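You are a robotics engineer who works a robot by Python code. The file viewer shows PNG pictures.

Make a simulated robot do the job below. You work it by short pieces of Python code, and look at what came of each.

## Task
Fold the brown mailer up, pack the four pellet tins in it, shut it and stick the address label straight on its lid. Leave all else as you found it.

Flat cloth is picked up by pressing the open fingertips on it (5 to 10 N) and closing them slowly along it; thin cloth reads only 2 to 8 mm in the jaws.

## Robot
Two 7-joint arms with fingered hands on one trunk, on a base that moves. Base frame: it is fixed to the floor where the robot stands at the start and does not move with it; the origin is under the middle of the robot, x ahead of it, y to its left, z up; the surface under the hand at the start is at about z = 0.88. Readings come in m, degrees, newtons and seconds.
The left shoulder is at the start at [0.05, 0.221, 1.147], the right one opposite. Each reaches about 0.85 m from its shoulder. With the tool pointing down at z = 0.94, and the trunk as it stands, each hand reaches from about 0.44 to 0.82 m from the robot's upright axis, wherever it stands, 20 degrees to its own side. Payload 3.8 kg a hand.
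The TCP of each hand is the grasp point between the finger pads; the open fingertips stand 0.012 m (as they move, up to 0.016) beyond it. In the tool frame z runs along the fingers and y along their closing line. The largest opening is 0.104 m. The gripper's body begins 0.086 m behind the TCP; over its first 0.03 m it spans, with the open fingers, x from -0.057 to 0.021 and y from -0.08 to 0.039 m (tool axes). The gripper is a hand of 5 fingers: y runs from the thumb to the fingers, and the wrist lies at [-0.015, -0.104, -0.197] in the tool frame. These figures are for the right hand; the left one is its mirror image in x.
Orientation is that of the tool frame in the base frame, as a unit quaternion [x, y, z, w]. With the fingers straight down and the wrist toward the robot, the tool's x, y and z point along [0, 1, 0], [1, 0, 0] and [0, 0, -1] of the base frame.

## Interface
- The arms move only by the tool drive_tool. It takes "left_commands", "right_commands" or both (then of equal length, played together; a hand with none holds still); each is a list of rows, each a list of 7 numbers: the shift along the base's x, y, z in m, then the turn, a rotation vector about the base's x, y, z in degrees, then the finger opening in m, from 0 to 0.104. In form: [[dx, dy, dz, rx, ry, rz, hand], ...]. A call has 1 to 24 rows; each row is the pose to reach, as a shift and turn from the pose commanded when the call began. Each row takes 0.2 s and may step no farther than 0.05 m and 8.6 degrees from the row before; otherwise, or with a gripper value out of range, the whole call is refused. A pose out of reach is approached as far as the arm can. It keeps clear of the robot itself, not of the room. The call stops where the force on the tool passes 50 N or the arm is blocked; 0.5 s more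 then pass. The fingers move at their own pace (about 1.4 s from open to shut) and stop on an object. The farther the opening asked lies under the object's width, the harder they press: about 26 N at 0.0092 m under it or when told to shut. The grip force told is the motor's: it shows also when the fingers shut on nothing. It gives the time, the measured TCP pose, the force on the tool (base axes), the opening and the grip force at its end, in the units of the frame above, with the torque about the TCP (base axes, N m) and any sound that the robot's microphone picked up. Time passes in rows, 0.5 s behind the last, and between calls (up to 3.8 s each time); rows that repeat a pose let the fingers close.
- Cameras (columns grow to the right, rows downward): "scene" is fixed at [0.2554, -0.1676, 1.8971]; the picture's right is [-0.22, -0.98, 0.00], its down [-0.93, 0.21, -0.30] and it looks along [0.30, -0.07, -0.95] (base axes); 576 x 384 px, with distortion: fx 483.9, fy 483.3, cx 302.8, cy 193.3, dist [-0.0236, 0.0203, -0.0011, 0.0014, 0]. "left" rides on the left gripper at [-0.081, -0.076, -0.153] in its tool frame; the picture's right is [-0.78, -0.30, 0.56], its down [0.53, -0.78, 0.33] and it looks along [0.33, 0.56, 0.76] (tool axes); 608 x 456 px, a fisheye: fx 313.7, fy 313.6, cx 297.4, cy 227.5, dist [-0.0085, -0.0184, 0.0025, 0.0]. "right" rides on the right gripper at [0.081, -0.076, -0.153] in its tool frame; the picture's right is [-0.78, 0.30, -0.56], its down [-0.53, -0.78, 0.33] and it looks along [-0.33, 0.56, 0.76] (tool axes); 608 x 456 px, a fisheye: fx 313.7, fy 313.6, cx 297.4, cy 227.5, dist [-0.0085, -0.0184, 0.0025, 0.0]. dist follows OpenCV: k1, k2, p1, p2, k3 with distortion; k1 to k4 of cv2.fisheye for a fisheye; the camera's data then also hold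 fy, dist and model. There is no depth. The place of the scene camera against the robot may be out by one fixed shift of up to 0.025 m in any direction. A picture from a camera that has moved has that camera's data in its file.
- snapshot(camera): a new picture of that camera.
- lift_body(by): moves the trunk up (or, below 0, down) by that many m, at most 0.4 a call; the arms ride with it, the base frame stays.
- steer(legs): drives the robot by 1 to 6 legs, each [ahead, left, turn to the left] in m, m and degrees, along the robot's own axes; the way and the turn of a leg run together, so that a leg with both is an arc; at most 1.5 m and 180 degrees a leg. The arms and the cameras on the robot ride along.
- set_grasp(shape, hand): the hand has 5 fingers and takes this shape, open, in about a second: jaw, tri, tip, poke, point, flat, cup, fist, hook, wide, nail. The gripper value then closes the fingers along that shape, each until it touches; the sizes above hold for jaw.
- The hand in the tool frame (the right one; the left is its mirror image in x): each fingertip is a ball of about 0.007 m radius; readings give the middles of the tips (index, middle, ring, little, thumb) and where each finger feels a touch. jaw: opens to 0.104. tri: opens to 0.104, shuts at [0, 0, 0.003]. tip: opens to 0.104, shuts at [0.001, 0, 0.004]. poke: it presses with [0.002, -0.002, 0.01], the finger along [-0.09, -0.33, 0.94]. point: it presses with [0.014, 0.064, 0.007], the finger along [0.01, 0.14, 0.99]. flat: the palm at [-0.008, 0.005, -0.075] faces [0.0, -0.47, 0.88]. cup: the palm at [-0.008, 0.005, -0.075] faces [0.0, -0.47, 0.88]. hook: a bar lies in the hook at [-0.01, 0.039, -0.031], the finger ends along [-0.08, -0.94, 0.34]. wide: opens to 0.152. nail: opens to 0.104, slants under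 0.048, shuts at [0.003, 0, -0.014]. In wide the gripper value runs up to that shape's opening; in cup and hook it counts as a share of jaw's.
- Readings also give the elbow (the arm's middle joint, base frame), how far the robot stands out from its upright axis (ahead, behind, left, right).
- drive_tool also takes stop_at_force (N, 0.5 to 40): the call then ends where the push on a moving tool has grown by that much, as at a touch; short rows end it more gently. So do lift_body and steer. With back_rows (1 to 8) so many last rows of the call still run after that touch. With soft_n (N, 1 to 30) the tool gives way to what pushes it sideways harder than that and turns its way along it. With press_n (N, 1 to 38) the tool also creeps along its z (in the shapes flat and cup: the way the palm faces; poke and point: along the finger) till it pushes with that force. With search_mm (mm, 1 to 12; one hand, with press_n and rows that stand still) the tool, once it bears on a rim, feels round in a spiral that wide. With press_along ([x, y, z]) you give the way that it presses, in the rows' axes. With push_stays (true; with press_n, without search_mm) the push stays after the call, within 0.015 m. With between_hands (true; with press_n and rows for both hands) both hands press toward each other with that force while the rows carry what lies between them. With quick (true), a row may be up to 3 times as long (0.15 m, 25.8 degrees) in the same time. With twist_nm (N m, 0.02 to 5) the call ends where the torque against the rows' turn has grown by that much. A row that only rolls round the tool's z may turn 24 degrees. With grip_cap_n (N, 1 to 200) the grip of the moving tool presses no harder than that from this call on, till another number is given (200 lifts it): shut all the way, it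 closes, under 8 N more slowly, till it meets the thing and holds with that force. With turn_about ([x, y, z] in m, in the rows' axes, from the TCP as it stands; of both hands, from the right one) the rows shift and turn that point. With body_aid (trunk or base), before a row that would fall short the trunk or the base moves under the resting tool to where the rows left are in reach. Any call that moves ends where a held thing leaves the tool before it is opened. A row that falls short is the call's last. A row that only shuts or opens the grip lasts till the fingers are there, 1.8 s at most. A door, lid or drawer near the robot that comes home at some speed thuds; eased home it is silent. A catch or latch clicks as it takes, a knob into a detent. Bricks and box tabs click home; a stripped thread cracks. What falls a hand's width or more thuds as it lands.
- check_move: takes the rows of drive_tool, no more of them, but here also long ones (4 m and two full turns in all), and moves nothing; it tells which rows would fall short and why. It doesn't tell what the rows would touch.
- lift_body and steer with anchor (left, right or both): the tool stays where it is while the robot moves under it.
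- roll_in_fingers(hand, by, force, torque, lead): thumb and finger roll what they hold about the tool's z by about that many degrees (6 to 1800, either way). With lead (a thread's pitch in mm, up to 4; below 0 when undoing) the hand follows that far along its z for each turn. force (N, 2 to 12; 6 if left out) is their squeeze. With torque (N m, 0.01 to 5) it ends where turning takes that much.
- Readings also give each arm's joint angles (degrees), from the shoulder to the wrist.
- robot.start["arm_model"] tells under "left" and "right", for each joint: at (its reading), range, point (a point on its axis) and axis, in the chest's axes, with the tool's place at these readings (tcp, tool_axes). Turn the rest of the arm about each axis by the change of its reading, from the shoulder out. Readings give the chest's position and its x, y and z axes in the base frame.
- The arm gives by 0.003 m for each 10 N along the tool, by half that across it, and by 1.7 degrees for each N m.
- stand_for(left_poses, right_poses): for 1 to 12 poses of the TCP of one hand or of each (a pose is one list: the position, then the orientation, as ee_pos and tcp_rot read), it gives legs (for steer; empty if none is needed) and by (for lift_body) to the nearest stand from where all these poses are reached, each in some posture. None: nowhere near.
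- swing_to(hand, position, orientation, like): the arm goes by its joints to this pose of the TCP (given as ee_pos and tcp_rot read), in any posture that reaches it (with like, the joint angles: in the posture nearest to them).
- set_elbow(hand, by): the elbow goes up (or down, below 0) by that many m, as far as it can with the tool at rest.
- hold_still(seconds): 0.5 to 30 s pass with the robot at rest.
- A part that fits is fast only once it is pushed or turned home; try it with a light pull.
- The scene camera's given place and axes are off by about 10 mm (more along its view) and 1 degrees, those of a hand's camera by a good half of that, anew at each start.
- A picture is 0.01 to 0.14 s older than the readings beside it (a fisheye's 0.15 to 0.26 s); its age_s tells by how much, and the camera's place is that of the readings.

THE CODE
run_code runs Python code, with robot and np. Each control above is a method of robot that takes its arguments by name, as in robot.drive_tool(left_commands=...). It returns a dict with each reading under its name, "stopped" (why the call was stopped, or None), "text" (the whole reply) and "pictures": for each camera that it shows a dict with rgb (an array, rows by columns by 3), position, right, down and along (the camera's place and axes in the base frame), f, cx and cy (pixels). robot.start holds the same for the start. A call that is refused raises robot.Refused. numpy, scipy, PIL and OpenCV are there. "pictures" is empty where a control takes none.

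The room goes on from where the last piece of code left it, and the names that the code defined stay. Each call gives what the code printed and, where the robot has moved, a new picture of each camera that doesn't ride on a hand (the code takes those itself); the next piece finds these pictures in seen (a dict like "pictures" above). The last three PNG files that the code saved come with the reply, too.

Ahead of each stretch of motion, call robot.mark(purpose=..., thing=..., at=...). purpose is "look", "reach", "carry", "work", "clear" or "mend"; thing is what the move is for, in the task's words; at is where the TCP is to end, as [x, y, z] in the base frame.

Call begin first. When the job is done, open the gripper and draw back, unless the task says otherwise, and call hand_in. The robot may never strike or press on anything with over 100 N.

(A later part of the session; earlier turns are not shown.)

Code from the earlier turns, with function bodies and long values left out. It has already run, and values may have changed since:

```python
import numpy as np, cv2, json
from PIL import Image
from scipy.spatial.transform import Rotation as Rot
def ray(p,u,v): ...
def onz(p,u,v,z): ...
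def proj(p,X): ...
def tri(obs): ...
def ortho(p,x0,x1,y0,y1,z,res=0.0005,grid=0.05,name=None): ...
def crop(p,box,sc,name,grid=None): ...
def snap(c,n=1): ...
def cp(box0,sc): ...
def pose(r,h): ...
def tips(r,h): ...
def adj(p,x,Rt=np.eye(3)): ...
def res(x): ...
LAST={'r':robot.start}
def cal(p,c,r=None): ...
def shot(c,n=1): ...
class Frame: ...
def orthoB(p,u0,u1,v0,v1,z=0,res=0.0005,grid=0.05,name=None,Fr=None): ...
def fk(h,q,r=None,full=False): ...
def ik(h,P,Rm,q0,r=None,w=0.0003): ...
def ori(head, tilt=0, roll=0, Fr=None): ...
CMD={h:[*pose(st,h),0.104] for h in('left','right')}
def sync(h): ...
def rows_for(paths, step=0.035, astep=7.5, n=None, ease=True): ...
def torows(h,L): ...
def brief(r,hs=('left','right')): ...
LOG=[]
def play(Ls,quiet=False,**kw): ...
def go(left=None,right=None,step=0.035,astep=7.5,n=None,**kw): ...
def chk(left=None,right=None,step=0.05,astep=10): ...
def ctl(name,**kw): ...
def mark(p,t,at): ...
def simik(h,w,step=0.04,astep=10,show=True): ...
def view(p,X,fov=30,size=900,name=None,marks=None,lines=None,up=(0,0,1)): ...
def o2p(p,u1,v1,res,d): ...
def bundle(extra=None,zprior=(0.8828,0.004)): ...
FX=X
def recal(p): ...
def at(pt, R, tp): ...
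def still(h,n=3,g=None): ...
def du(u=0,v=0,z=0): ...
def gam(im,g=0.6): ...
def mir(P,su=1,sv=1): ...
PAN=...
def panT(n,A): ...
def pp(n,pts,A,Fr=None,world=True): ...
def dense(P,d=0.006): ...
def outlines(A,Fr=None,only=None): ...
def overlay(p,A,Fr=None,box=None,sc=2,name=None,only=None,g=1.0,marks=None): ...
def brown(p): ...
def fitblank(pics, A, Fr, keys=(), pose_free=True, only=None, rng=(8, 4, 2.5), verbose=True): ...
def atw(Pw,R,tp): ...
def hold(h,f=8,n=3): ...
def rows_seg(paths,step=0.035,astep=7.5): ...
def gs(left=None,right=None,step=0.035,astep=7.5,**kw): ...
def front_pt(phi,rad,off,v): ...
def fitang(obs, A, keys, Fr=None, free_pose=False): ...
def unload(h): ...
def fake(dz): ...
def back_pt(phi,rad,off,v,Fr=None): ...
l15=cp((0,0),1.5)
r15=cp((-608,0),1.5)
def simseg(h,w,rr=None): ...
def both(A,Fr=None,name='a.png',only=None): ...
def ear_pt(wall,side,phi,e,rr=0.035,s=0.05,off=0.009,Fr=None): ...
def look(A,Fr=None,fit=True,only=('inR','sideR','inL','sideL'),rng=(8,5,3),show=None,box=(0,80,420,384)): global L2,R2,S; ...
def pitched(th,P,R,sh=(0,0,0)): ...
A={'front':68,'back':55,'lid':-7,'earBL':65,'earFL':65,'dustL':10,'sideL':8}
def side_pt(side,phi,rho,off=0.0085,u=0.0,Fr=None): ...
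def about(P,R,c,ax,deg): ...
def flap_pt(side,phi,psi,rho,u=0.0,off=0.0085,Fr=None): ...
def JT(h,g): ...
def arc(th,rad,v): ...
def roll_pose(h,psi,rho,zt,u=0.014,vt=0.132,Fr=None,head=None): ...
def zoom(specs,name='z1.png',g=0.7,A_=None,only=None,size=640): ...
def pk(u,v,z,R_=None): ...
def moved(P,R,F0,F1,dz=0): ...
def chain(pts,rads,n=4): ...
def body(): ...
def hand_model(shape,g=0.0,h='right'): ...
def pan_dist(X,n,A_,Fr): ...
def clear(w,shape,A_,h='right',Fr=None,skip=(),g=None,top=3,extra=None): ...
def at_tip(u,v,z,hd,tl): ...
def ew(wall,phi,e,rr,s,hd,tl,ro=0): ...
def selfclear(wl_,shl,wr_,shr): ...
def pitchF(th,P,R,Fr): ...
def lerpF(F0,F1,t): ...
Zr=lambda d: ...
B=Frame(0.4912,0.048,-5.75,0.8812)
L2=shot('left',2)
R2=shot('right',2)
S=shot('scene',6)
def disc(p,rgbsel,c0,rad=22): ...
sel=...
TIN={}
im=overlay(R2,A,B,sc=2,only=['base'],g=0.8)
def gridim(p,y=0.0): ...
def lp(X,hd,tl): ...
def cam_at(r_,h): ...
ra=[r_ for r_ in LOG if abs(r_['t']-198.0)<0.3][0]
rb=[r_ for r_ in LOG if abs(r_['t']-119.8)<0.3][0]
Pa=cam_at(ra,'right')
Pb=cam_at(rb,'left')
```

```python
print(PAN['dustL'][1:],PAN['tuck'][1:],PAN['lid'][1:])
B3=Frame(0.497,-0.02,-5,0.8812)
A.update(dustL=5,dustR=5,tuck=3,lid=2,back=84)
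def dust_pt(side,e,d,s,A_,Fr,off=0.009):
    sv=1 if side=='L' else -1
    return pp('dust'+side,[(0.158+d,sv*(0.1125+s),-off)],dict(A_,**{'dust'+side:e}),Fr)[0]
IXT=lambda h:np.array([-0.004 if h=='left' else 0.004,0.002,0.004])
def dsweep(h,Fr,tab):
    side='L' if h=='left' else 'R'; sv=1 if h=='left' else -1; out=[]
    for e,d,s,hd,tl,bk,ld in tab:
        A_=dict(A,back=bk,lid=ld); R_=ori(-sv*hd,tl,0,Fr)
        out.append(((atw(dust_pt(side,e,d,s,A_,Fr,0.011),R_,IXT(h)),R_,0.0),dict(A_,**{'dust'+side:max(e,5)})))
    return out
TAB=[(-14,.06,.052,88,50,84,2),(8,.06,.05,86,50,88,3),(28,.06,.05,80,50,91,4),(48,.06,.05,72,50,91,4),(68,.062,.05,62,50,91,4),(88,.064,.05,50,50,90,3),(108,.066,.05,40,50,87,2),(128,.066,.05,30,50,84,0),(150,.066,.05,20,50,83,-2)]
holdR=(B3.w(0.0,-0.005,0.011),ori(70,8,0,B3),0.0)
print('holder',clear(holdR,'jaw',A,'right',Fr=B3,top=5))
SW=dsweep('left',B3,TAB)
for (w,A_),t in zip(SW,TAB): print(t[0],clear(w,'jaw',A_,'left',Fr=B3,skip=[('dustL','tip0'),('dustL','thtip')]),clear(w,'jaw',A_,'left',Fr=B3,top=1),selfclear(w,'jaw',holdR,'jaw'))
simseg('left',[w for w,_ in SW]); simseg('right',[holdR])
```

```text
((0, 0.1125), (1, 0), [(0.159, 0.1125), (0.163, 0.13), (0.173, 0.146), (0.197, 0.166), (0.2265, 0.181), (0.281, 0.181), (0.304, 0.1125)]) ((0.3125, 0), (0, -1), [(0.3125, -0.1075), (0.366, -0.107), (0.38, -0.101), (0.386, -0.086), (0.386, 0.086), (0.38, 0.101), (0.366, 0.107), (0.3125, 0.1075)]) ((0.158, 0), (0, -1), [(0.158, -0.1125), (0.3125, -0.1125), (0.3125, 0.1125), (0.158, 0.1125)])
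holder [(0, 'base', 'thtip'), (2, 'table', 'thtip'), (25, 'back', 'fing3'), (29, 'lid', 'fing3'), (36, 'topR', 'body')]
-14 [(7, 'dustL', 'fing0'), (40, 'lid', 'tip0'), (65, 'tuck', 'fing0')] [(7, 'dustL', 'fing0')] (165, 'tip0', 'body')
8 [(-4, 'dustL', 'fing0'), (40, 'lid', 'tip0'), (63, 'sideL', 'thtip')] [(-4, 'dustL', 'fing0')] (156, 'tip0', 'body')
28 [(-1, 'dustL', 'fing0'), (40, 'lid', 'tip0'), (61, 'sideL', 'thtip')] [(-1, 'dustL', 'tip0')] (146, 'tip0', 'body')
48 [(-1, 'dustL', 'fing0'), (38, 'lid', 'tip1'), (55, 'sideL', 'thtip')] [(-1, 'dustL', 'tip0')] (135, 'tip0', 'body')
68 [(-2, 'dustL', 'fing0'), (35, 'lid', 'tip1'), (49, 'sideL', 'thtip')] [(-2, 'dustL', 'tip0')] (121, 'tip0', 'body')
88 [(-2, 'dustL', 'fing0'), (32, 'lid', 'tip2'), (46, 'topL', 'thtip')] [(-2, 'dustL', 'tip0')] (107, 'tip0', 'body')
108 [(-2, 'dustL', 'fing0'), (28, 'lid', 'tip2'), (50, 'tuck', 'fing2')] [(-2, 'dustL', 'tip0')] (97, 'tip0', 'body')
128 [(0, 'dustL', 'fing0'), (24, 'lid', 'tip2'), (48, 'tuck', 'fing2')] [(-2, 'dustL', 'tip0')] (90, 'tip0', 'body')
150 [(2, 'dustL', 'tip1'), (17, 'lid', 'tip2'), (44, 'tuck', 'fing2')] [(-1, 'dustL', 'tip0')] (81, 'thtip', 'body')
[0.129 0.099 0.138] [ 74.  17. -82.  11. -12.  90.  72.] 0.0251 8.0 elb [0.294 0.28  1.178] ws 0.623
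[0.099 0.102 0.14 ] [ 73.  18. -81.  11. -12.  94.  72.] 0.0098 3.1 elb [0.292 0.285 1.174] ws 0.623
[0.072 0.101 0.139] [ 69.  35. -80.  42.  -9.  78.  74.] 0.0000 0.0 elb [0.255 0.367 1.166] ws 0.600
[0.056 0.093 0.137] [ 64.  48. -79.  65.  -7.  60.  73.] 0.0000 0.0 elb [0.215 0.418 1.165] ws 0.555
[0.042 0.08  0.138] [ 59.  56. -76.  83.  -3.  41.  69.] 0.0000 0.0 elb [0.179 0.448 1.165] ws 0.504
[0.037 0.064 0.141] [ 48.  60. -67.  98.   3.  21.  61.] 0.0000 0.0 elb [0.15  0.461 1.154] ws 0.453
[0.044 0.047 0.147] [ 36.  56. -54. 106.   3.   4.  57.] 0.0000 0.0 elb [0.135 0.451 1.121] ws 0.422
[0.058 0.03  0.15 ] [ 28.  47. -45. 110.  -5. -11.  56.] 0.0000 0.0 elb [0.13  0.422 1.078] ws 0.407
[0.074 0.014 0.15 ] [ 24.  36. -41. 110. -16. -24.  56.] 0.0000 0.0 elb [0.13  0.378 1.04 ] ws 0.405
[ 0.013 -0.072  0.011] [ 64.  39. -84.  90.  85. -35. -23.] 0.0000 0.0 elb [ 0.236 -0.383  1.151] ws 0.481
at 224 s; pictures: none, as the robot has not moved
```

```python
def dsweep(h,Fr,tab,e0=5):
    side='L' if h=='left' else 'R'; sv=1 if h=='left' else -1; out=[]; o,nm=hand_model('jaw',0,h)
    for e,d,s,hd,tl,bk,ld in tab:
        A_=dict(A,back=bk,lid=ld); R_=ori(-sv*hd,tl,0,Fr); Ae=dict(A_,**{'dust'+side:e})
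        for off in np.arange(0.03,0.0,-0.001):
            P=atw(dust_pt(side,e,d,s,A_,Fr,off),R_,IXT(h)); dd=pan_dist(P+o[:,:3]@R_.T,'dust'+side,Ae,Fr)-o[:,3]
            if dd.min()<0: break
        out.append(((P,R_,0.0),dict(A_,**{'dust'+side:max(e,e0)}),round(off,3),str(nm[dd.argmin()])))
    return out
TAB=[(-8,.065,.05,74,48,84,2),(10,.065,.048,74,48,88,3),(30,.065,.048,72,48,91,4),(50,.065,.048,67,48,91,4),(70,.065,.049,60,48,91,4),(90,.066,.05,51,48,90,3),(110,.067,.05,42,48,87,2),(130,.068,.05,33,48,84,0),(152,.068,.05,24,48,83,-2)]
SW=dsweep('left',B3,TAB)
for (w,A_,off,n),t in zip(SW,TAB): print(t[0],off,n,clear(w,'jaw',A_,'left',Fr=B3),selfclear(w,'jaw',holdR,'jaw'))
simseg('left',[s_[0] for s_ in SW])
holdL=(B3.w(-0.005,0.0,0.011),ori(-35,8,0,B3),0.0)
A2_=dict(A,dustL=78); print('holder L',clear(holdL,'jaw',A2_,'left',Fr=B3,top=5))
SWR=dsweep('right',B3,TAB)
for (w,A_,off,n),t in zip(SWR,TAB): print(t[0],off,n,clear(w,'jaw',A_,'right',Fr=B3),selfclear(holdL,'jaw',w,'jaw'))
simseg('right',[s_[0] for s_ in SWR])
```

```text
-8 0.03 fing0 [(13, 'dustL', 'fing0'), (43, 'lid', 'tip0'), (62, 'tuck', 'fing0')] (171, 'tip0', 'body')
10 0.018 fing0 [(-1, 'dustL', 'fing0'), (39, 'lid', 'tip0'), (60, 'tuck', 'fing0')] (159, 'tip0', 'body')
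30 0.011 tip0 [(-1, 'dustL', 'tip0'), (38, 'lid', 'tip0'), (59, 'tuck', 'fing0')] (145, 'tip0', 'body')
50 0.012 tip0 [(-1, 'dustL', 'tip0'), (37, 'lid', 'tip1'), (58, 'topL', 'thtip')] (135, 'tip0', 'body')
70 0.013 tip0 [(0, 'dustL', 'tip0'), (34, 'lid', 'tip1'), (52, 'sideL', 'thtip')] (122, 'tip0', 'body')
90 0.013 tip0 [(-1, 'dustL', 'tip0'), (31, 'lid', 'tip2'), (49, 'topL', 'thtip')] (108, 'tip0', 'body')
110 0.013 tip0 [(0, 'dustL', 'tip0'), (27, 'lid', 'tip2'), (48, 'tuck', 'fing2')] (98, 'tip0', 'body')
130 0.012 tip0 [(-1, 'dustL', 'tip0'), (22, 'lid', 'tip2'), (43, 'tuck', 'fing2')] (90, 'tip0', 'body')
152 0.012 tip0 [(0, 'dustL', 'tip0'), (15, 'lid', 'tip2'), (39, 'tuck', 'fing2')] (83, 'thtip', 'body')
[0.141 0.098 0.142] [ 74.  17. -81.  12. -10.  82.  74.] 0.0060 1.9 elb [0.294 0.281 1.177] ws 0.623
[0.103 0.102 0.145] [ 71.  34. -81.  41. -10.  72.  75.] 0.0000 0.0 elb [0.261 0.361 1.172] ws 0.602
[0.07  0.099 0.144] [ 67.  45. -80.  61.  -9.  61.  75.] 0.0000 0.0 elb [0.226 0.409 1.172] ws 0.565
[0.056 0.092 0.142] [ 64.  52. -79.  74.  -7.  50.  74.] 0.0000 0.0 elb [0.201 0.434 1.173] ws 0.532
[0.042 0.081 0.141] [ 60.  58. -77.  86.  -4.  37.  71.] 0.0000 0.0 elb [0.175 0.453 1.172] ws 0.493
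[0.037 0.065 0.143] [ 53.  61. -71.  98.   0.  21.  66.] 0.0000 0.0 elb [0.154 0.463 1.164] ws 0.452
[0.043 0.047 0.148] [ 43.  58. -61. 105.   1.   5.  62.] 0.0000 0.0 elb [0.145 0.457 1.14 ] ws 0.425
[0.058 0.029 0.152] [ 37.  52. -53. 109.  -5.  -9.  62.] 0.0000 0.0 elb [0.146 0.436 1.107] ws 0.411
[0.075 0.013 0.152] [ 33.  43. -50. 109. -12. -23.  63.] 0.0000 0.0 elb [0.152 0.404 1.075] ws 0.409
holder L [(0, 'base', 'thtip'), (2, 'table', 'thtip'), (19, 'front', 'thumb'), (34, 'back', 'fing3'), (41, 'lid', 'fing3')]
-8 0.03 fing0 [(13, 'dustR', 'fing0'), (43, 'lid', 'tip0'), (60, 'card', 'body')] (175, 'body', 'tip0')
10 0.018 fing0 [(-1, 'dustR', 'fing0'), (39, 'lid', 'tip0'), (60, 'tuck', 'fing0')] (158, 'body', 'tip0')
30 0.011 tip0 [(-1, 'dustR', 'tip0'), (38, 'lid', 'tip0'), (59, 'tuck', 'fing0')] (141, 'body', 'tip0')
50 0.012 tip0 [(-1, 'dustR', 'tip0'), (37, 'lid', 'tip1'), (58, 'topR', 'thtip')] (130, 'body', 'tip0')
70 0.013 tip0 [(0, 'dustR', 'tip0'), (34, 'lid', 'tip1'), (52, 'sideR', 'thtip')] (117, 'body', 'tip0')
90 0.013 tip0 [(-1, 'dustR', 'tip0'), (31, 'lid', 'tip2'), (49, 'topR', 'thtip')] (103, 'body', 'tip0')
110 0.013 tip0 [(0, 'dustR', 'tip0'), (27, 'lid', 'tip2'), (48, 'tuck', 'fing2')] (93, 'body', 'tip0')
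130 0.012 tip0 [(-1, 'dustR', 'tip0'), (22, 'lid', 'tip2'), (43, 'tuck', 'fing2')] (71, 'body', 'body')
152 0.012 tip0 [(0, 'dustR', 'tip0'), (15, 'lid', 'tip2'), (39, 'tuck', 'fing2')] (32, 'body', 'body')
[ 0.146 -0.228  0.142] [ 56.  39. -50.  48. 147. -67. -96.] 0.0000 0.0 elb [ 0.226 -0.385  1.135] ws 0.590
[ 0.107 -0.234  0.145] [ 48.  48. -48.  65. 150. -61. -94.] 0.0000 0.0 elb [ 0.186 -0.422  1.13 ] ws 0.555
[ 0.075 -0.231  0.144] [ 41.  55. -46.  78. 153. -53. -95.] 0.0000 0.0 elb [ 0.151 -0.447  1.131] ws 0.519
[ 0.06  -0.225  0.142] [ 34.  59. -44.  88. 155. -42. -96.] 0.0000 0.0 elb [ 0.126 -0.462  1.134] ws 0.486
[ 0.046 -0.214  0.141] [ 27.  63. -41.  99. 158. -29. -98.] 0.0000 0.0 elb [ 0.102 -0.472  1.137] ws 0.448
[ 0.04  -0.198  0.143] [ 20.  64. -37. 109. 159. -13. -99.] 0.0000 0.0 elb [ 0.087 -0.475  1.133] ws 0.410
[ 0.046 -0.18   0.148] [  21.   62.  -40.  115.  159.    3. -100.] 0.0000 0.0 elb [ 0.09  -0.469  1.124] ws 0.385
[ 0.061 -0.162  0.152] [  25.   57.  -44.  117.  160.   19. -104.] 0.0000 0.0 elb [ 0.106 -0.453  1.107] ws 0.376
[ 0.077 -0.146  0.152] [  26.   48.  -46.  116.  158.   32. -107.] 0.0000 0.0 elb [ 0.123 -0.425  1.08 ] ws 0.379
at 224 s; pictures: none, as the robot has not moved
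```

```python
B3=Frame(0.492,-0.02,-1,0.8812)
snap('scene'); S=shot('scene',2)
_,Fq=fitblank([S,L2,R2],A,B,only=('front','sideL','sideR','tuck','dustR','dustL'),keys=('lid','back'),rng=(6,4,2))
B=Fq
unload('left'); PL,RL_=pose(LAST['r'],'left'); PR,RR=pose(LAST['r'],'right')
wl=[(PL+B.R@[-0.002,0.002,0.014],RL_,None),(PL+B.R@[-0.012,0.03,0.04],RL_,None),(B.w(-0.07,0.03,0.16),ori(-25,34),None),(B.w(-0.05,0.13,0.16),ori(-42,42),None)]
mark('clear','brown mailer',wl[-1][0])
r=gs(left=wl,right=[(PR+[0,0,0.001],RR,0.0)],step=[0.014,0.03,0.04,0.04],grip_cap_n=22)
r=ctl('set_grasp',shape='jaw',hand='left'); CMD['left'][2]=0.104
Pn,Rn=moved(PR,RR,B,B3,0.001)
wl=[(B3.w(0.01,0.225,0.15),ori(-62,47,0,B3),0.0)]
mark('carry','brown mailer',Pn)
r=gs(left=wl,right=[(Pn,Rn,0.0)],step=0.012,astep=4)
Fq=look(A,B3,only=('front','sideL','sideR','tuck','dustR','dustL'),rng=(10,6,3))
```

```text
fit [0.4977 0.0481 0.8812] -8.73 {'lid': np.float64(1.3), 'back': np.float64(83.1)} n 324 med 0.38
t 227.2 stopped: None
  left box [-0.0456  0.1313  0.1597] err [ 4.5923  0.5955 -0.3   ] ang 0.3 F [-0.4105  0.0381  1.1   ] w 0.0 gf 0.0 q [44.8, 81.6, -64.6, 114.9, 1.3, 17.1, 69.2]
  right box [ 0.0019 -0.1251  0.0322] err [ 0.9  0.  -1.8] ang 0.7 F [-0.5927  1.2242 -0.4   ] w 0.0102 gf 21.8 q [63.1, 46.0, -79.3, 86.8, 115.5, -47.2, -65.8]
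  | right_touch: [[0.0055, 0.0092, 0.0031], [-0.0102, 0.0073, 0.0023], [-0.0266, 0.0058, -0.0008], [-0.0414, 0.0074, -0.013], [-0.0004, -0.0003, 0.0009]]
  | left joints allow a turn about the tool's z of: [280.0, -10.0]
  | right joints allow a turn about the tool's z of: [20.0, -130.0]
t 228.1 stopped: None
  left box [-0.0454  0.1311  0.1597] err [ 4.6923  0.3955 -0.3   ] ang 0.3 F [-0.0455  0.2965 -0.1   ] w 0.0929 gf 0.0 q [44.9, 81.6, -64.6, 114.8, 1.3, 17.1, 69.2]
  right box [ 0.002  -0.1252  0.0323] err [ 1.  -0.1 -1.7] ang 0.7 F [-0.4409  0.2358  0.1   ] w 0.0102 gf 21.7 q [63.1, 46.0, -79.3, 86.8, 115.5, -47.2, -65.8]
  | right_touch: [[0.0051, 0.0085, 0.0029], [-0.0094, 0.0072, 0.0026], [-0.0266, 0.0058, -0.0008], [-0.0421, 0.0079, -0.0135], [0.0006, -0.0006, 0.0009]]
t 229.9 stopped: None
  left box [-0.0109  0.1569  0.1484] err [ 4.7747  0.1088 -1.6   ] ang 0.5 F [-0.1444  0.2813  0.9   ] w 0.0323 gf 0.1 q [50.4, 69.9, -66.6, 91.3, -6.4, 42.8, 73.5]
  right box [ 0.0233 -0.1921  0.0331] err [ 0.7621 -0.0843 -0.9   ] ang 0.7 F [ 0.2813  0.1444 -0.1   ] w 0.0103 gf 22.4 q [62.6, 47.7, -75.5, 76.7, 123.3, -61.5, -82.5]
  | right_touch: [[0.0045, 0.008, 0.003], [-0.0105, 0.0065, 0.0012], [-0.0277, 0.0054, -0.0008], [-0.0418, 0.0052, -0.0144], [-0.0004, -0.0006, 0.0006]]
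  | left joints allow a turn about the tool's z of: [360.0, -210.0]
  | right joints allow a turn about the tool's z of: [40.0, -110.0]
fit [ 0.5105 -0.0214  0.8812] -7.15 {} n 261 med 0.97
at 230 s; pictures: scene, a.png, b.png
```

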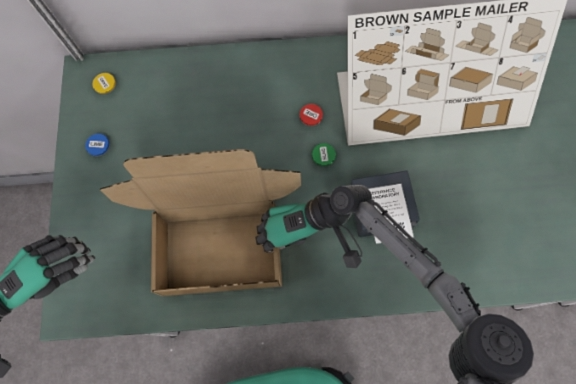

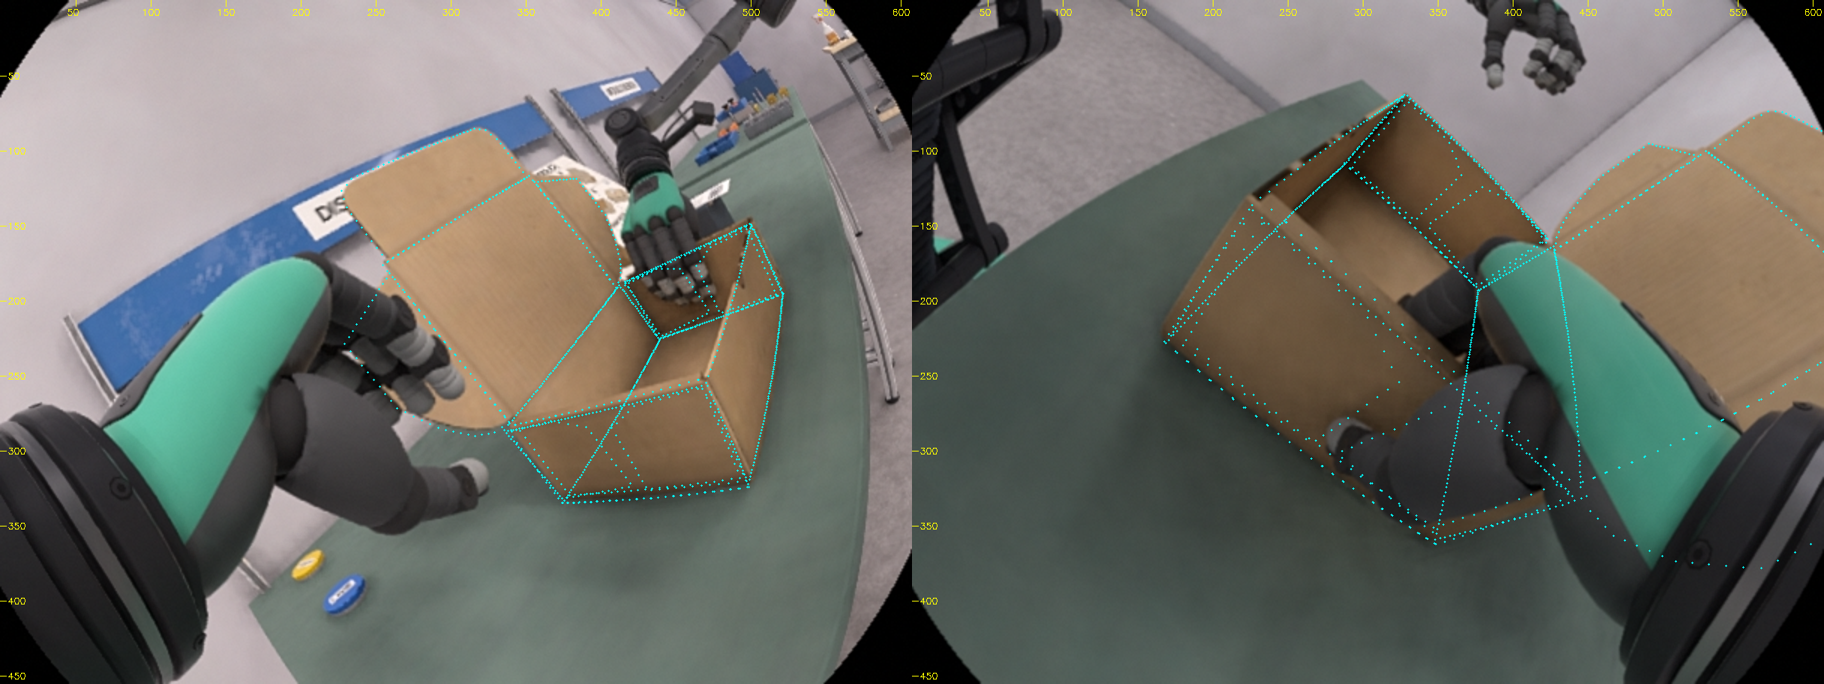

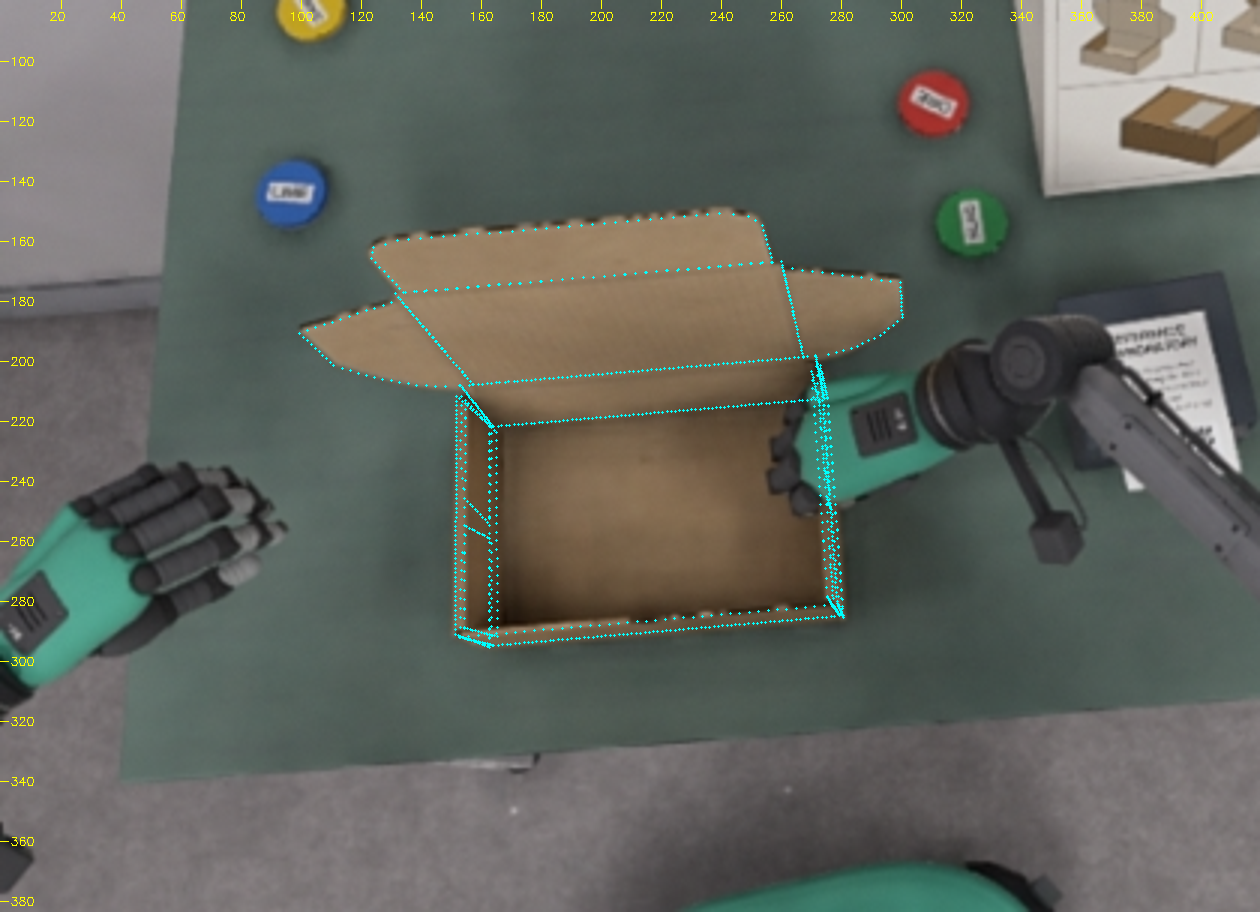

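```python
Aq,Fq=fitblank([S,L2,R2],A,Fq,only=('front','sideL','sideR','tuck','dustR','dustL'),keys=('lid','back','front','dustL','dustR','tuck'),rng=(6,4,2))
V=view(R2,[0.15,0,0.72],fov=70,size=900); im=gam(V['rgb'],0.7).copy()
for yy,col in((0.0,(255,0,0)),(-0.09,(255,255,0))):
  for x in (0.0,0.1,0.2,0.3):
    pts=np.array([[x,yy,z] for z in np.arange(0.3,1.1,0.02)])
    for q,p_ in zip(proj(V,pts),pts): cv2.circle(im,(int(q[0]),int(q[1])),4 if abs(p_[2]*5-round(p_[2]*5))<0.01 else 1,col,-1)
Image.fromarray(im).save('z1.png')
```

```text
fit [ 0.5078 -0.0209  0.8812] -7.54 {'lid': np.float64(-1.0), 'back': np.float64(84.9), 'front': np.float64(88.8), 'dustL': np.float64(3.7), 'dustR': np.float64(0.9), 'tuck': np.float64(3.6)} n 367 med 0.39
at 230 s; pictures: z1.png
```

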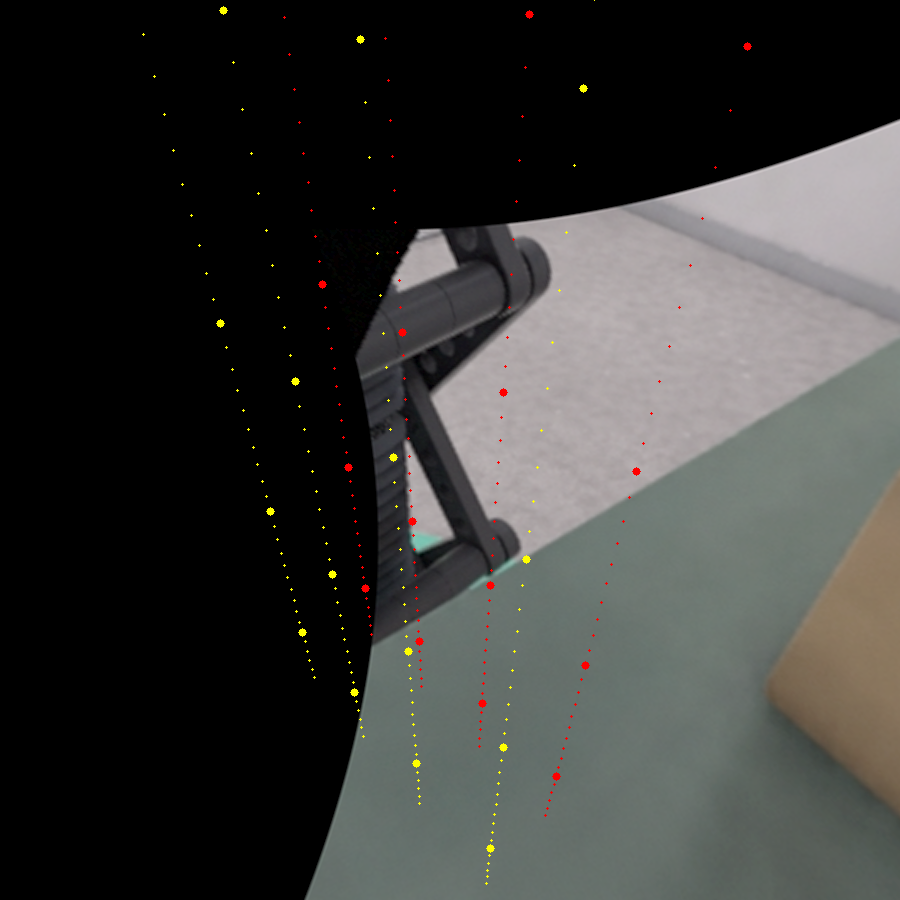

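```python
B=Fq; A.update(lid=-1,back=84.5,front=88.5,dustL=4,dustR=2,tuck=3.5)
PR,RR=pose(LAST['r'],'right')
Rh=ori(68,8)
wr=[(PR+[0,0,0.001],RR,0.03),(PR+B.R@[0,0.002,0.03],RR,0.04),(PR+B.R@[0,0.008,0.068],RR,0.04),(B.w(-0.003,-0.07,0.102),ori(84,11),0.025),(B.w(-0.003,-0.025,0.075),ori(74,9),0.005),(B.w(-0.003,-0.005,0.028),Rh,0.0)]
for w in wr: print(clear(w,'jaw',A,'right'))
wl_=(CMD['left'][0]+[0.12,0,0],CMD['left'][1],0.0); print(clear(wl_,'jaw',A,'left'),B.b(wl_[0]))
mark('reach','brown mailer',wr[-1][0])
r=gs(right=wr,step=[0.003,0.018,0.025,0.03,0.03,0.025])
mark('reach','brown mailer',wl_[0])
r=ctl('steer',legs=[[0.12,0,0]],anchor='right')
sync('left'); sync('right'); print(r['robot x, y, heading'],r['chest position'])
Fq=look(A,B,only=('front','sideL','sideR','tuck','dustR','dustL'),rng=(6,3))
```

```text
[(4, 'inR', 'tip0'), (8, 'topR', 'fing0'), (9, 'earFR', 'tip0')]
[(11, 'inR', 'tip0'), (15, 'topR', 'tip0'), (16, 'earFR', 'tip0')]
[(15, 'sideR', 'thtip'), (15, 'topR', 'thtip'), (22, 'inR', 'thtip')]
[(23, 'inR', 'thtip'), (23, 'topR', 'thtip'), (29, 'sideR', 'thtip')]
[(35, 'lid', 'fing3'), (40, 'back', 'tip3'), (48, 'inR', 'thumb')]
[(17, 'base', 'thtip'), (19, 'table', 'thtip'), (29, 'back', 'fing3')]
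[(40, 'dustL', 'tip0'), (109, 'lid', 'tip0'), (120, 'sideL', 'tip0')] [0.0875 0.2393 0.15  ]
t 233.6 stopped: None
  left box [-0.0271  0.2243  0.1485] err [ 4.3747  0.2088 -1.5   ] ang 0.6 F [-0.6998  0.7143 -0.6   ] w 0.0 gf 21.8 q [50.5, 70.1, -66.6, 91.5, -6.4, 42.6, 73.7]
  right box [-0.0016 -0.0054  0.0277] err [ 1.3713 -0.6331 -0.3   ] ang 0.8 F [ 0.7537  0.4024 -0.2   ] w 0.0 gf 21.9 q [72.3, 40.3, -92.0, 93.1, 80.0, -32.0, -9.4]
  | right joints allow a turn about the tool's z of: [0.0, -140.0]
t 236.8 stopped: None
  left box [0.0923 0.2403 0.1504] err [124.8747   0.4088   0.4   ] ang 0.6 F [-0.363   0.4563 -0.1   ] w 0.0 gf 22.1 q [50.4, 70.1, -66.6, 91.5, -6.4, 42.6, 73.5]
  right box [-0.0012 -0.0054  0.0274] err [ 1.7713 -0.6331 -0.6   ] ang 0.8 F [ 0.3309  0.5482 -0.1   ] w 0.0 gf 22.1 q [65.5, 52.5, -92.3, 119.6, 51.1, -34.9, 17.3]
[0.1231, -0.0037, 0.0] [0.1016, 0.0009, 1.2641]
fit [ 0.5092 -0.0205  0.8812] -6.45 {} n 264 med 0.43
at 237 s; pictures: scene, a.png, b.png
```

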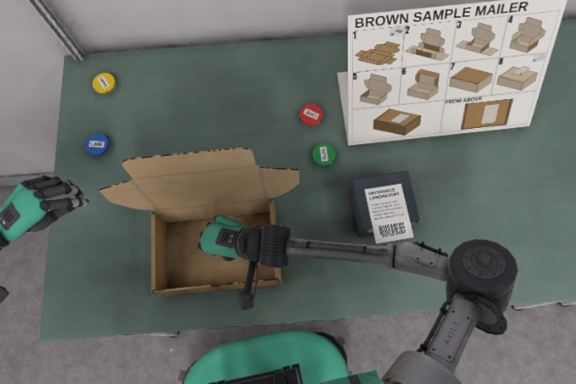

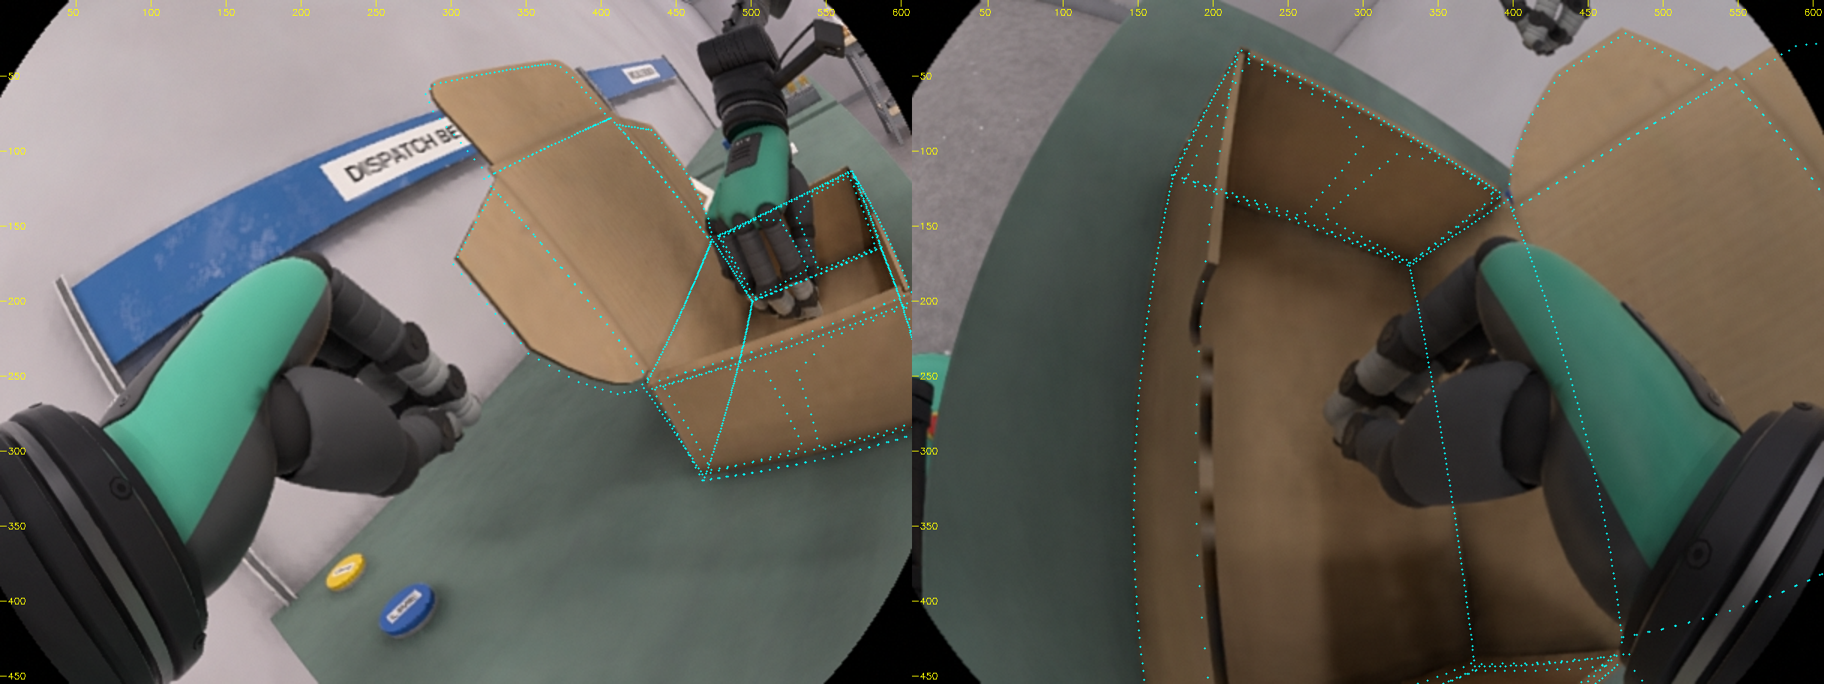

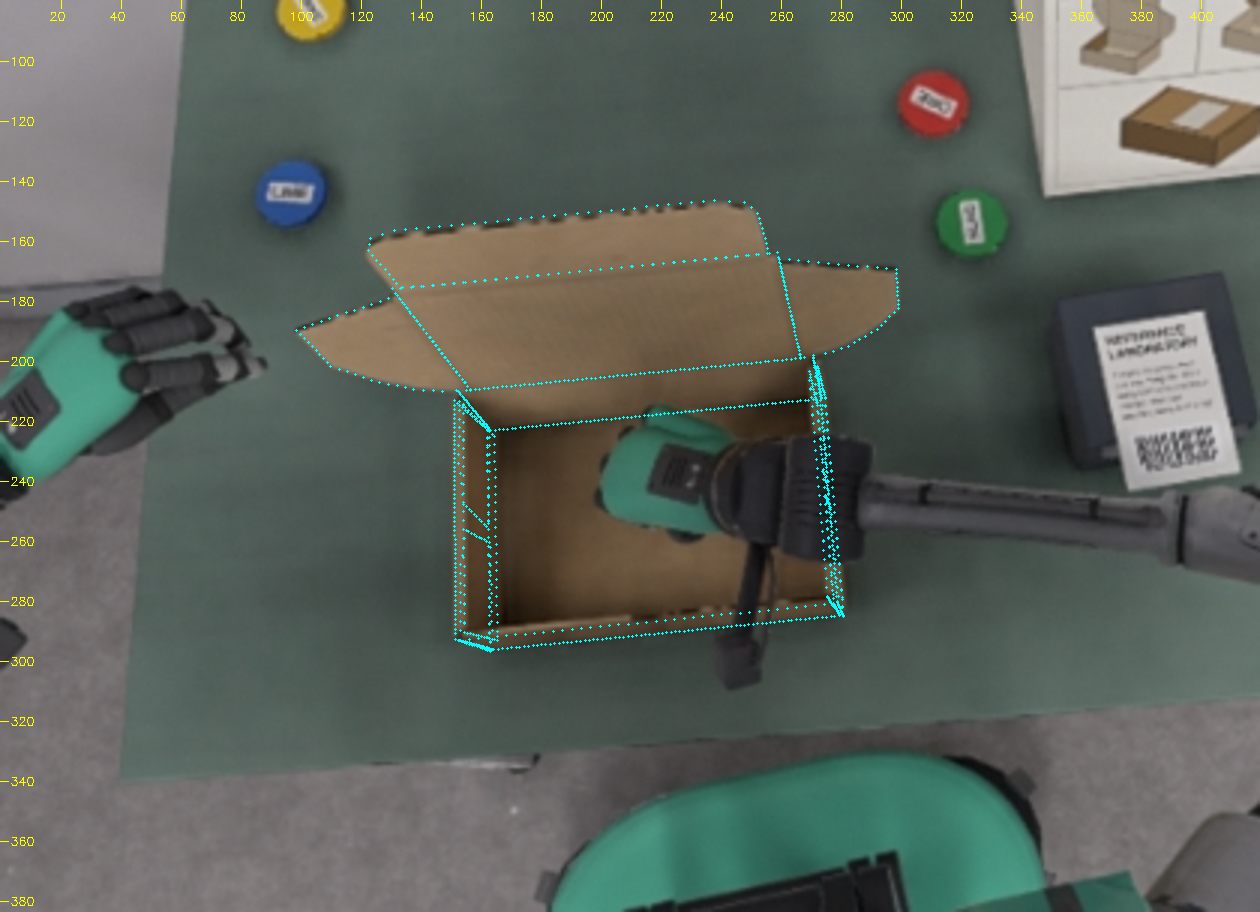

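```python
Aq,Fq=fitblank([S,L2,R2],A,Fq,only=('front','sideL','sideR','tuck','dustR','dustL'),keys=('lid','back','front','dustL','dustR'),rng=(5,3,2))
B=Fq; A.update(lid=Aq['lid'],back=Aq['back'])
TAB=[(-8,.065,.05,74,48,84,0),(10,.065,.048,74,48,88,2),(30,.065,.048,72,48,91,4),(50,.065,.048,67,48,91,4),(70,.065,.049,60,48,91,4),(90,.066,.05,51,48,90,3),(110,.067,.05,42,48,87,2),(130,.068,.05,33,48,84,0),(152,.068,.05,24,48,83,-2)]
SW=dsweep('left',B,TAB); wl=[s_[0] for s_ in SW]
pre=(wl[0][0]+B.R@[-0.002,0.035,0.004],wl[0][1],0.0)
print(B.b(pre[0]),B.b(wl[0][0]),clear(pre,'jaw',A,'left'),clear(wl[0],'jaw',A,'left'))
chk(left=[pre]+wl)
w=[(B.w(-0.003,-0.005,0.0135),Rh,0.0)]
mark('work','brown mailer',w[0][0])
r=gs(right=w,left=[pre],step=0.012)
r=hold('right',26,3)
mark('work','brown mailer',wl[-1][0])
r=gs(left=wl[:4],step=[0.018,0.014,0.012,0.012])
A.update(dustL=50,back=91,lid=4)
Fq=look(A,B,fit=False)
```

```text
fit [ 0.5084 -0.0208  0.8812] -6.21 {'lid': np.float64(-0.2), 'back': np.float64(84.0), 'front': np.float64(88.7), 'dustL': np.float64(3.1), 'dustR': np.float64(2.1)} n 334 med 0.4
[0.1312 0.1981 0.1446] [0.1332 0.1631 0.1406] [(20, 'dustL', 'fing0'), (73, 'lid', 'tip0'), (87, 'tuck', 'fing0')] [(9, 'dustL', 'fing0'), (43, 'lid', 'tip0'), (61, 'tuck', 'fing0')]
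every row is in reach
left fingertips at the last pose, as now bent (base frame): [[0.579, 0.041, 1.032], [0.588, 0.059, 1.032], [0.595, 0.074, 1.034], [0.597, 0.091, 1.045], [0.58, 0.052, 1.032]]
t 238.4 stopped: None
  left box [0.1304 0.1976 0.1441] err [-0.7864 -0.3873 -0.4687] ang 0.2 F [-0.5641 -0.3631  0.8   ] w 0.0 gf 21.9 q [60.5, 50.4, -70.5, 66.2, -15.6, 65.7, 78.1]
  right box [-0.005  -0.0048  0.0134] err [-1.945   0.4034 -0.1   ] ang 0.3 F [-0.1772 -0.2204 -0.1   ] w 0.0 gf 22.3 q [63.5, 52.0, -92.5, 118.4, 48.9, -33.2, 17.7]
  | left joints allow a turn about the tool's z of: [280.0, -70.0]
  | right joints allow a turn about the tool's z of: [110.0, -10.0]
t 239.3 stopped: None
  left box [0.13   0.1971 0.1443] err [-1.2864 -0.8873 -0.2687] ang 0.2 F [ 0.0432 -0.3977  0.5   ] w 0.0 gf 21.8 q [60.4, 50.4, -70.5, 66.2, -15.5, 65.6, 78.0]
  right box [-0.0019 -0.0041  0.0136] err [1.155  0.8034 0.1   ] ang 0.9 F [ 3.8341 -3.8079 26.    ] w 0.0 gf 21.7 q [63.0, 51.9, -92.4, 117.5, 48.9, -31.6, 17.1]
  | left_mean force: [0.09, 0.0, 0.18]
  | right_mean force: [1.07, -1.86, 15.12]
  | right_still pressing with: 26
  | right_touch: [[0.0077, 0.0024, 0.0074], -, -, -, -]
  | right joints allow a turn about the tool's z of: [110.0, -10.0]
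t 241.7 stopped: None
  left box [0.0429 0.159  0.1416] err [-1.9996  1.171  -0.7984] ang 0.2 F [2.1892 1.1433 0.3   ] w 0.0 gf 22.3 q [47.0, 69.1, -67.0, 101.4, -8.7, 41.9, 71.3]
  right box [-0.0022 -0.0039  0.0136] err [-0.2  0.2  0. ] ang 0.1 F [ 3.5055 -2.6365 25.9   ] w 0.0 gf 21.8 q [63.0, 51.9, -92.3, 117.5, 48.8, -31.5, 17.2]
  | right_still pressing with: 26
  | right_touch: [[0.0067, 0.0027, 0.0083], -, -, -, -]
  | left joints allow a turn about the tool's z of: [280.0, -200.0]
at 242 s; pictures: scene, a.png, b.png
```

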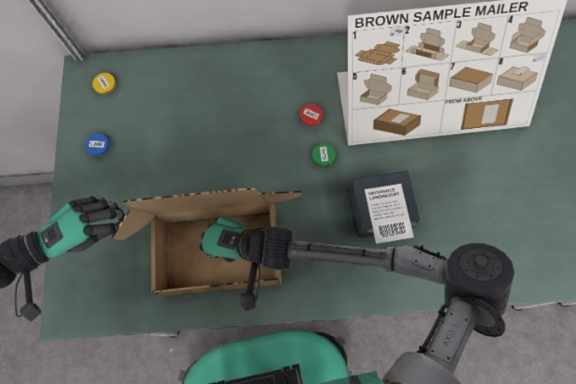

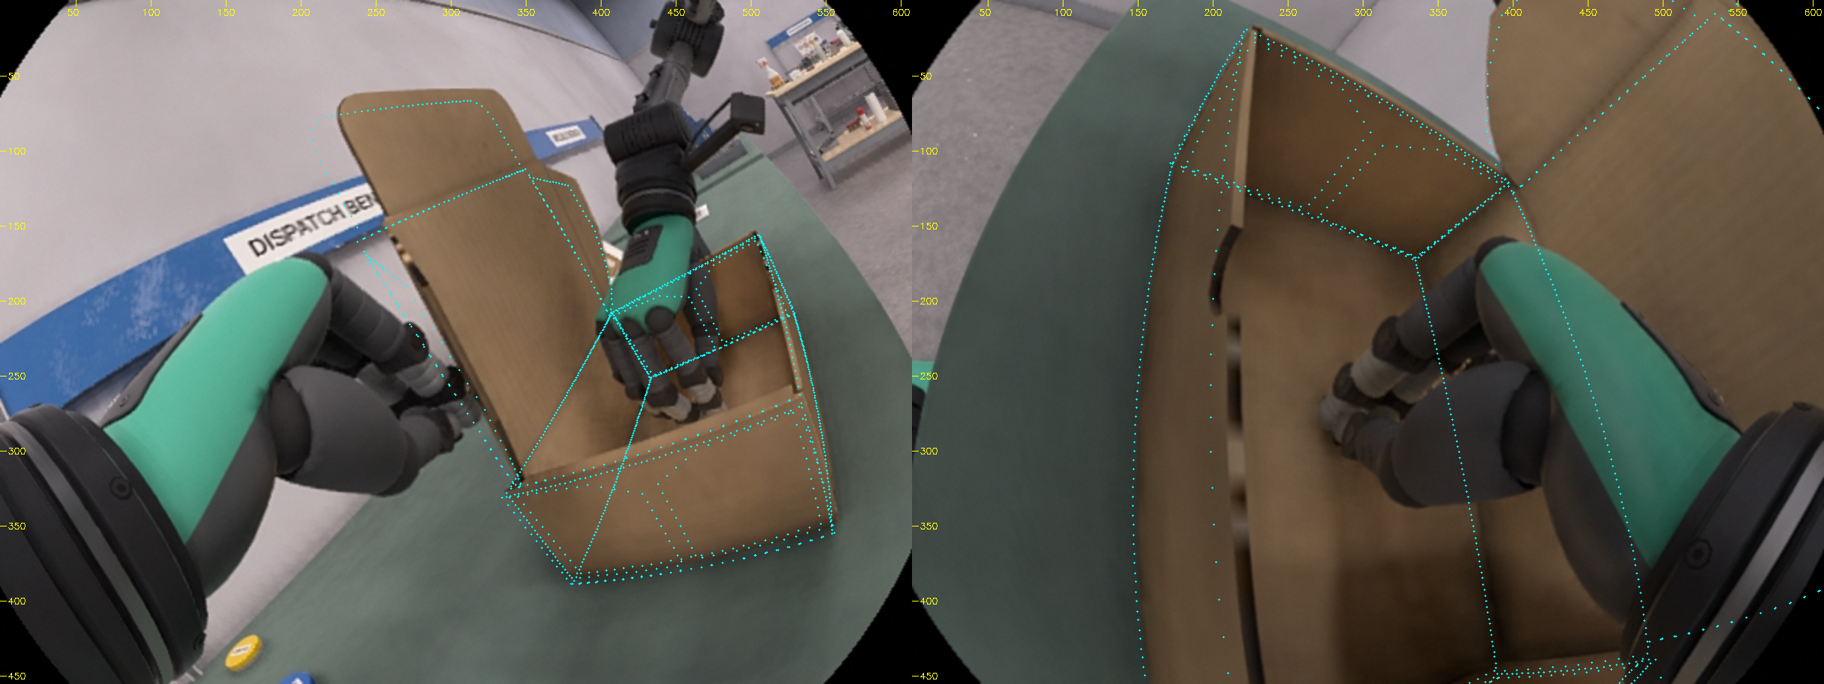

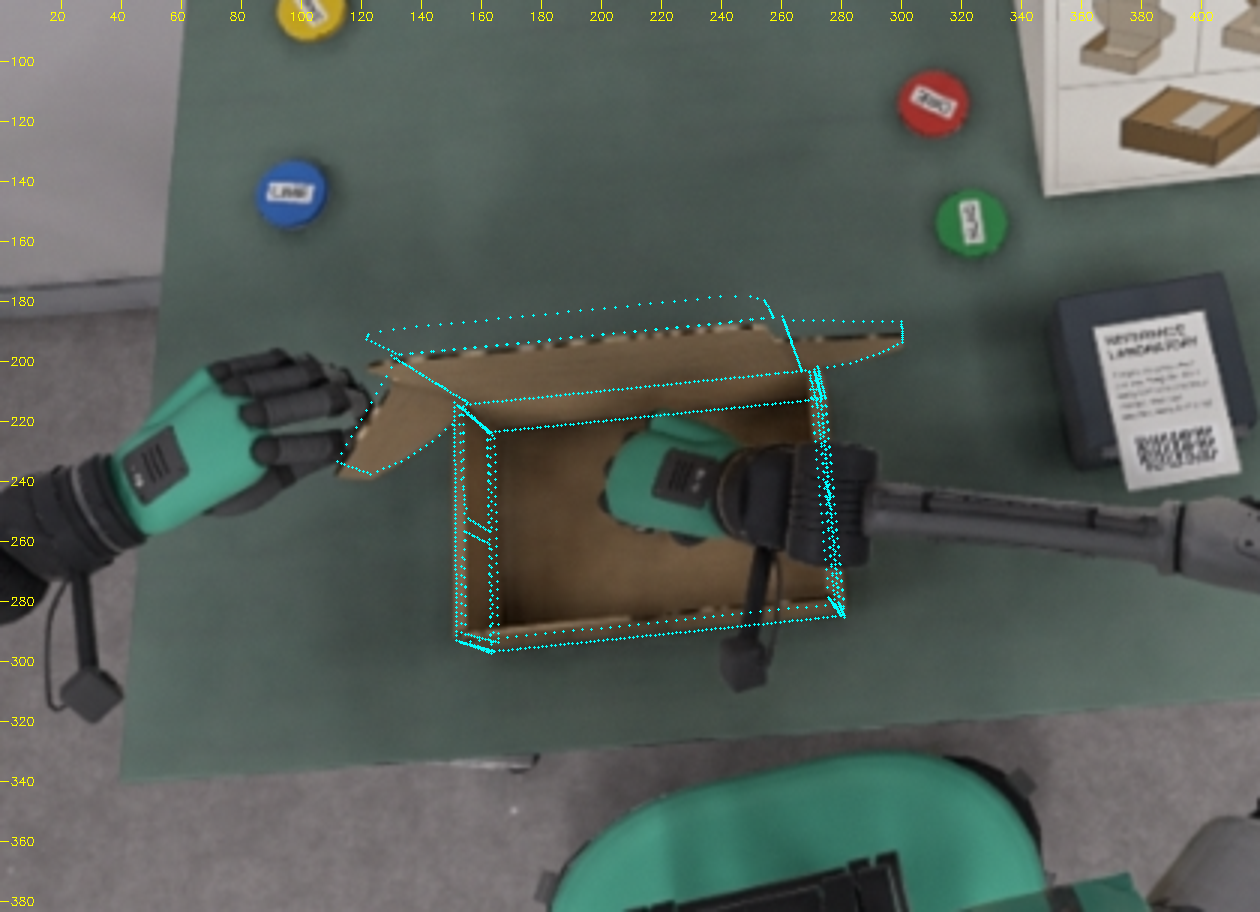

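```python
TAB2=[(70,.065,.049,60,48,91,7),(90,.066,.05,51,48,91,6),(110,.067,.05,42,48,88,3),(130,.068,.05,33,48,84,-1),(152,.068,.05,24,48,83,-6)]
SW=dsweep('left',B,TAB2); wl=[s_[0] for s_ in SW]
print([selfclear(w,'jaw',CMD['right'],'jaw') for w in wl])
mark('work','brown mailer',wl[-1][0])
r=gs(left=wl,step=0.012)
A.update(dustL=150,back=83,lid=-6)
Fq=look(A,B,fit=False)
```

```text
[(118, 'tip0', 'body'), (104, 'tip0', 'body'), (95, 'tip0', 'body'), (90, 'tip0', 'body'), (85, 'thtip', 'body')]
t 244.5 stopped: None
  left box [0.0679 0.0782 0.1523] err [-1.4712 -0.6162 -1.0238] ang 0.1 F [-1.1584  0.4776 -1.    ] w 0.0 gf 22.3 q [-1.1, 32.6, -24.7, 129.3, 5.3, -25.6, 22.9]
  right box [-0.0023 -0.0039  0.0136] err [-0.3  0.2  0. ] ang 0.4 F [ 4.3678 -2.241  25.8   ] w 0.0 gf 21.9 q [62.9, 51.9, -92.3, 117.4, 48.8, -31.4, 17.2]
  | right_still pressing with: 26
  | right_touch: [[0.0082, 0.0031, 0.0074], -, -, -, -]
  | left joints allow a turn about the tool's z of: [40.0, -30.0]
at 245 s; pictures: scene, a.png, b.png
```

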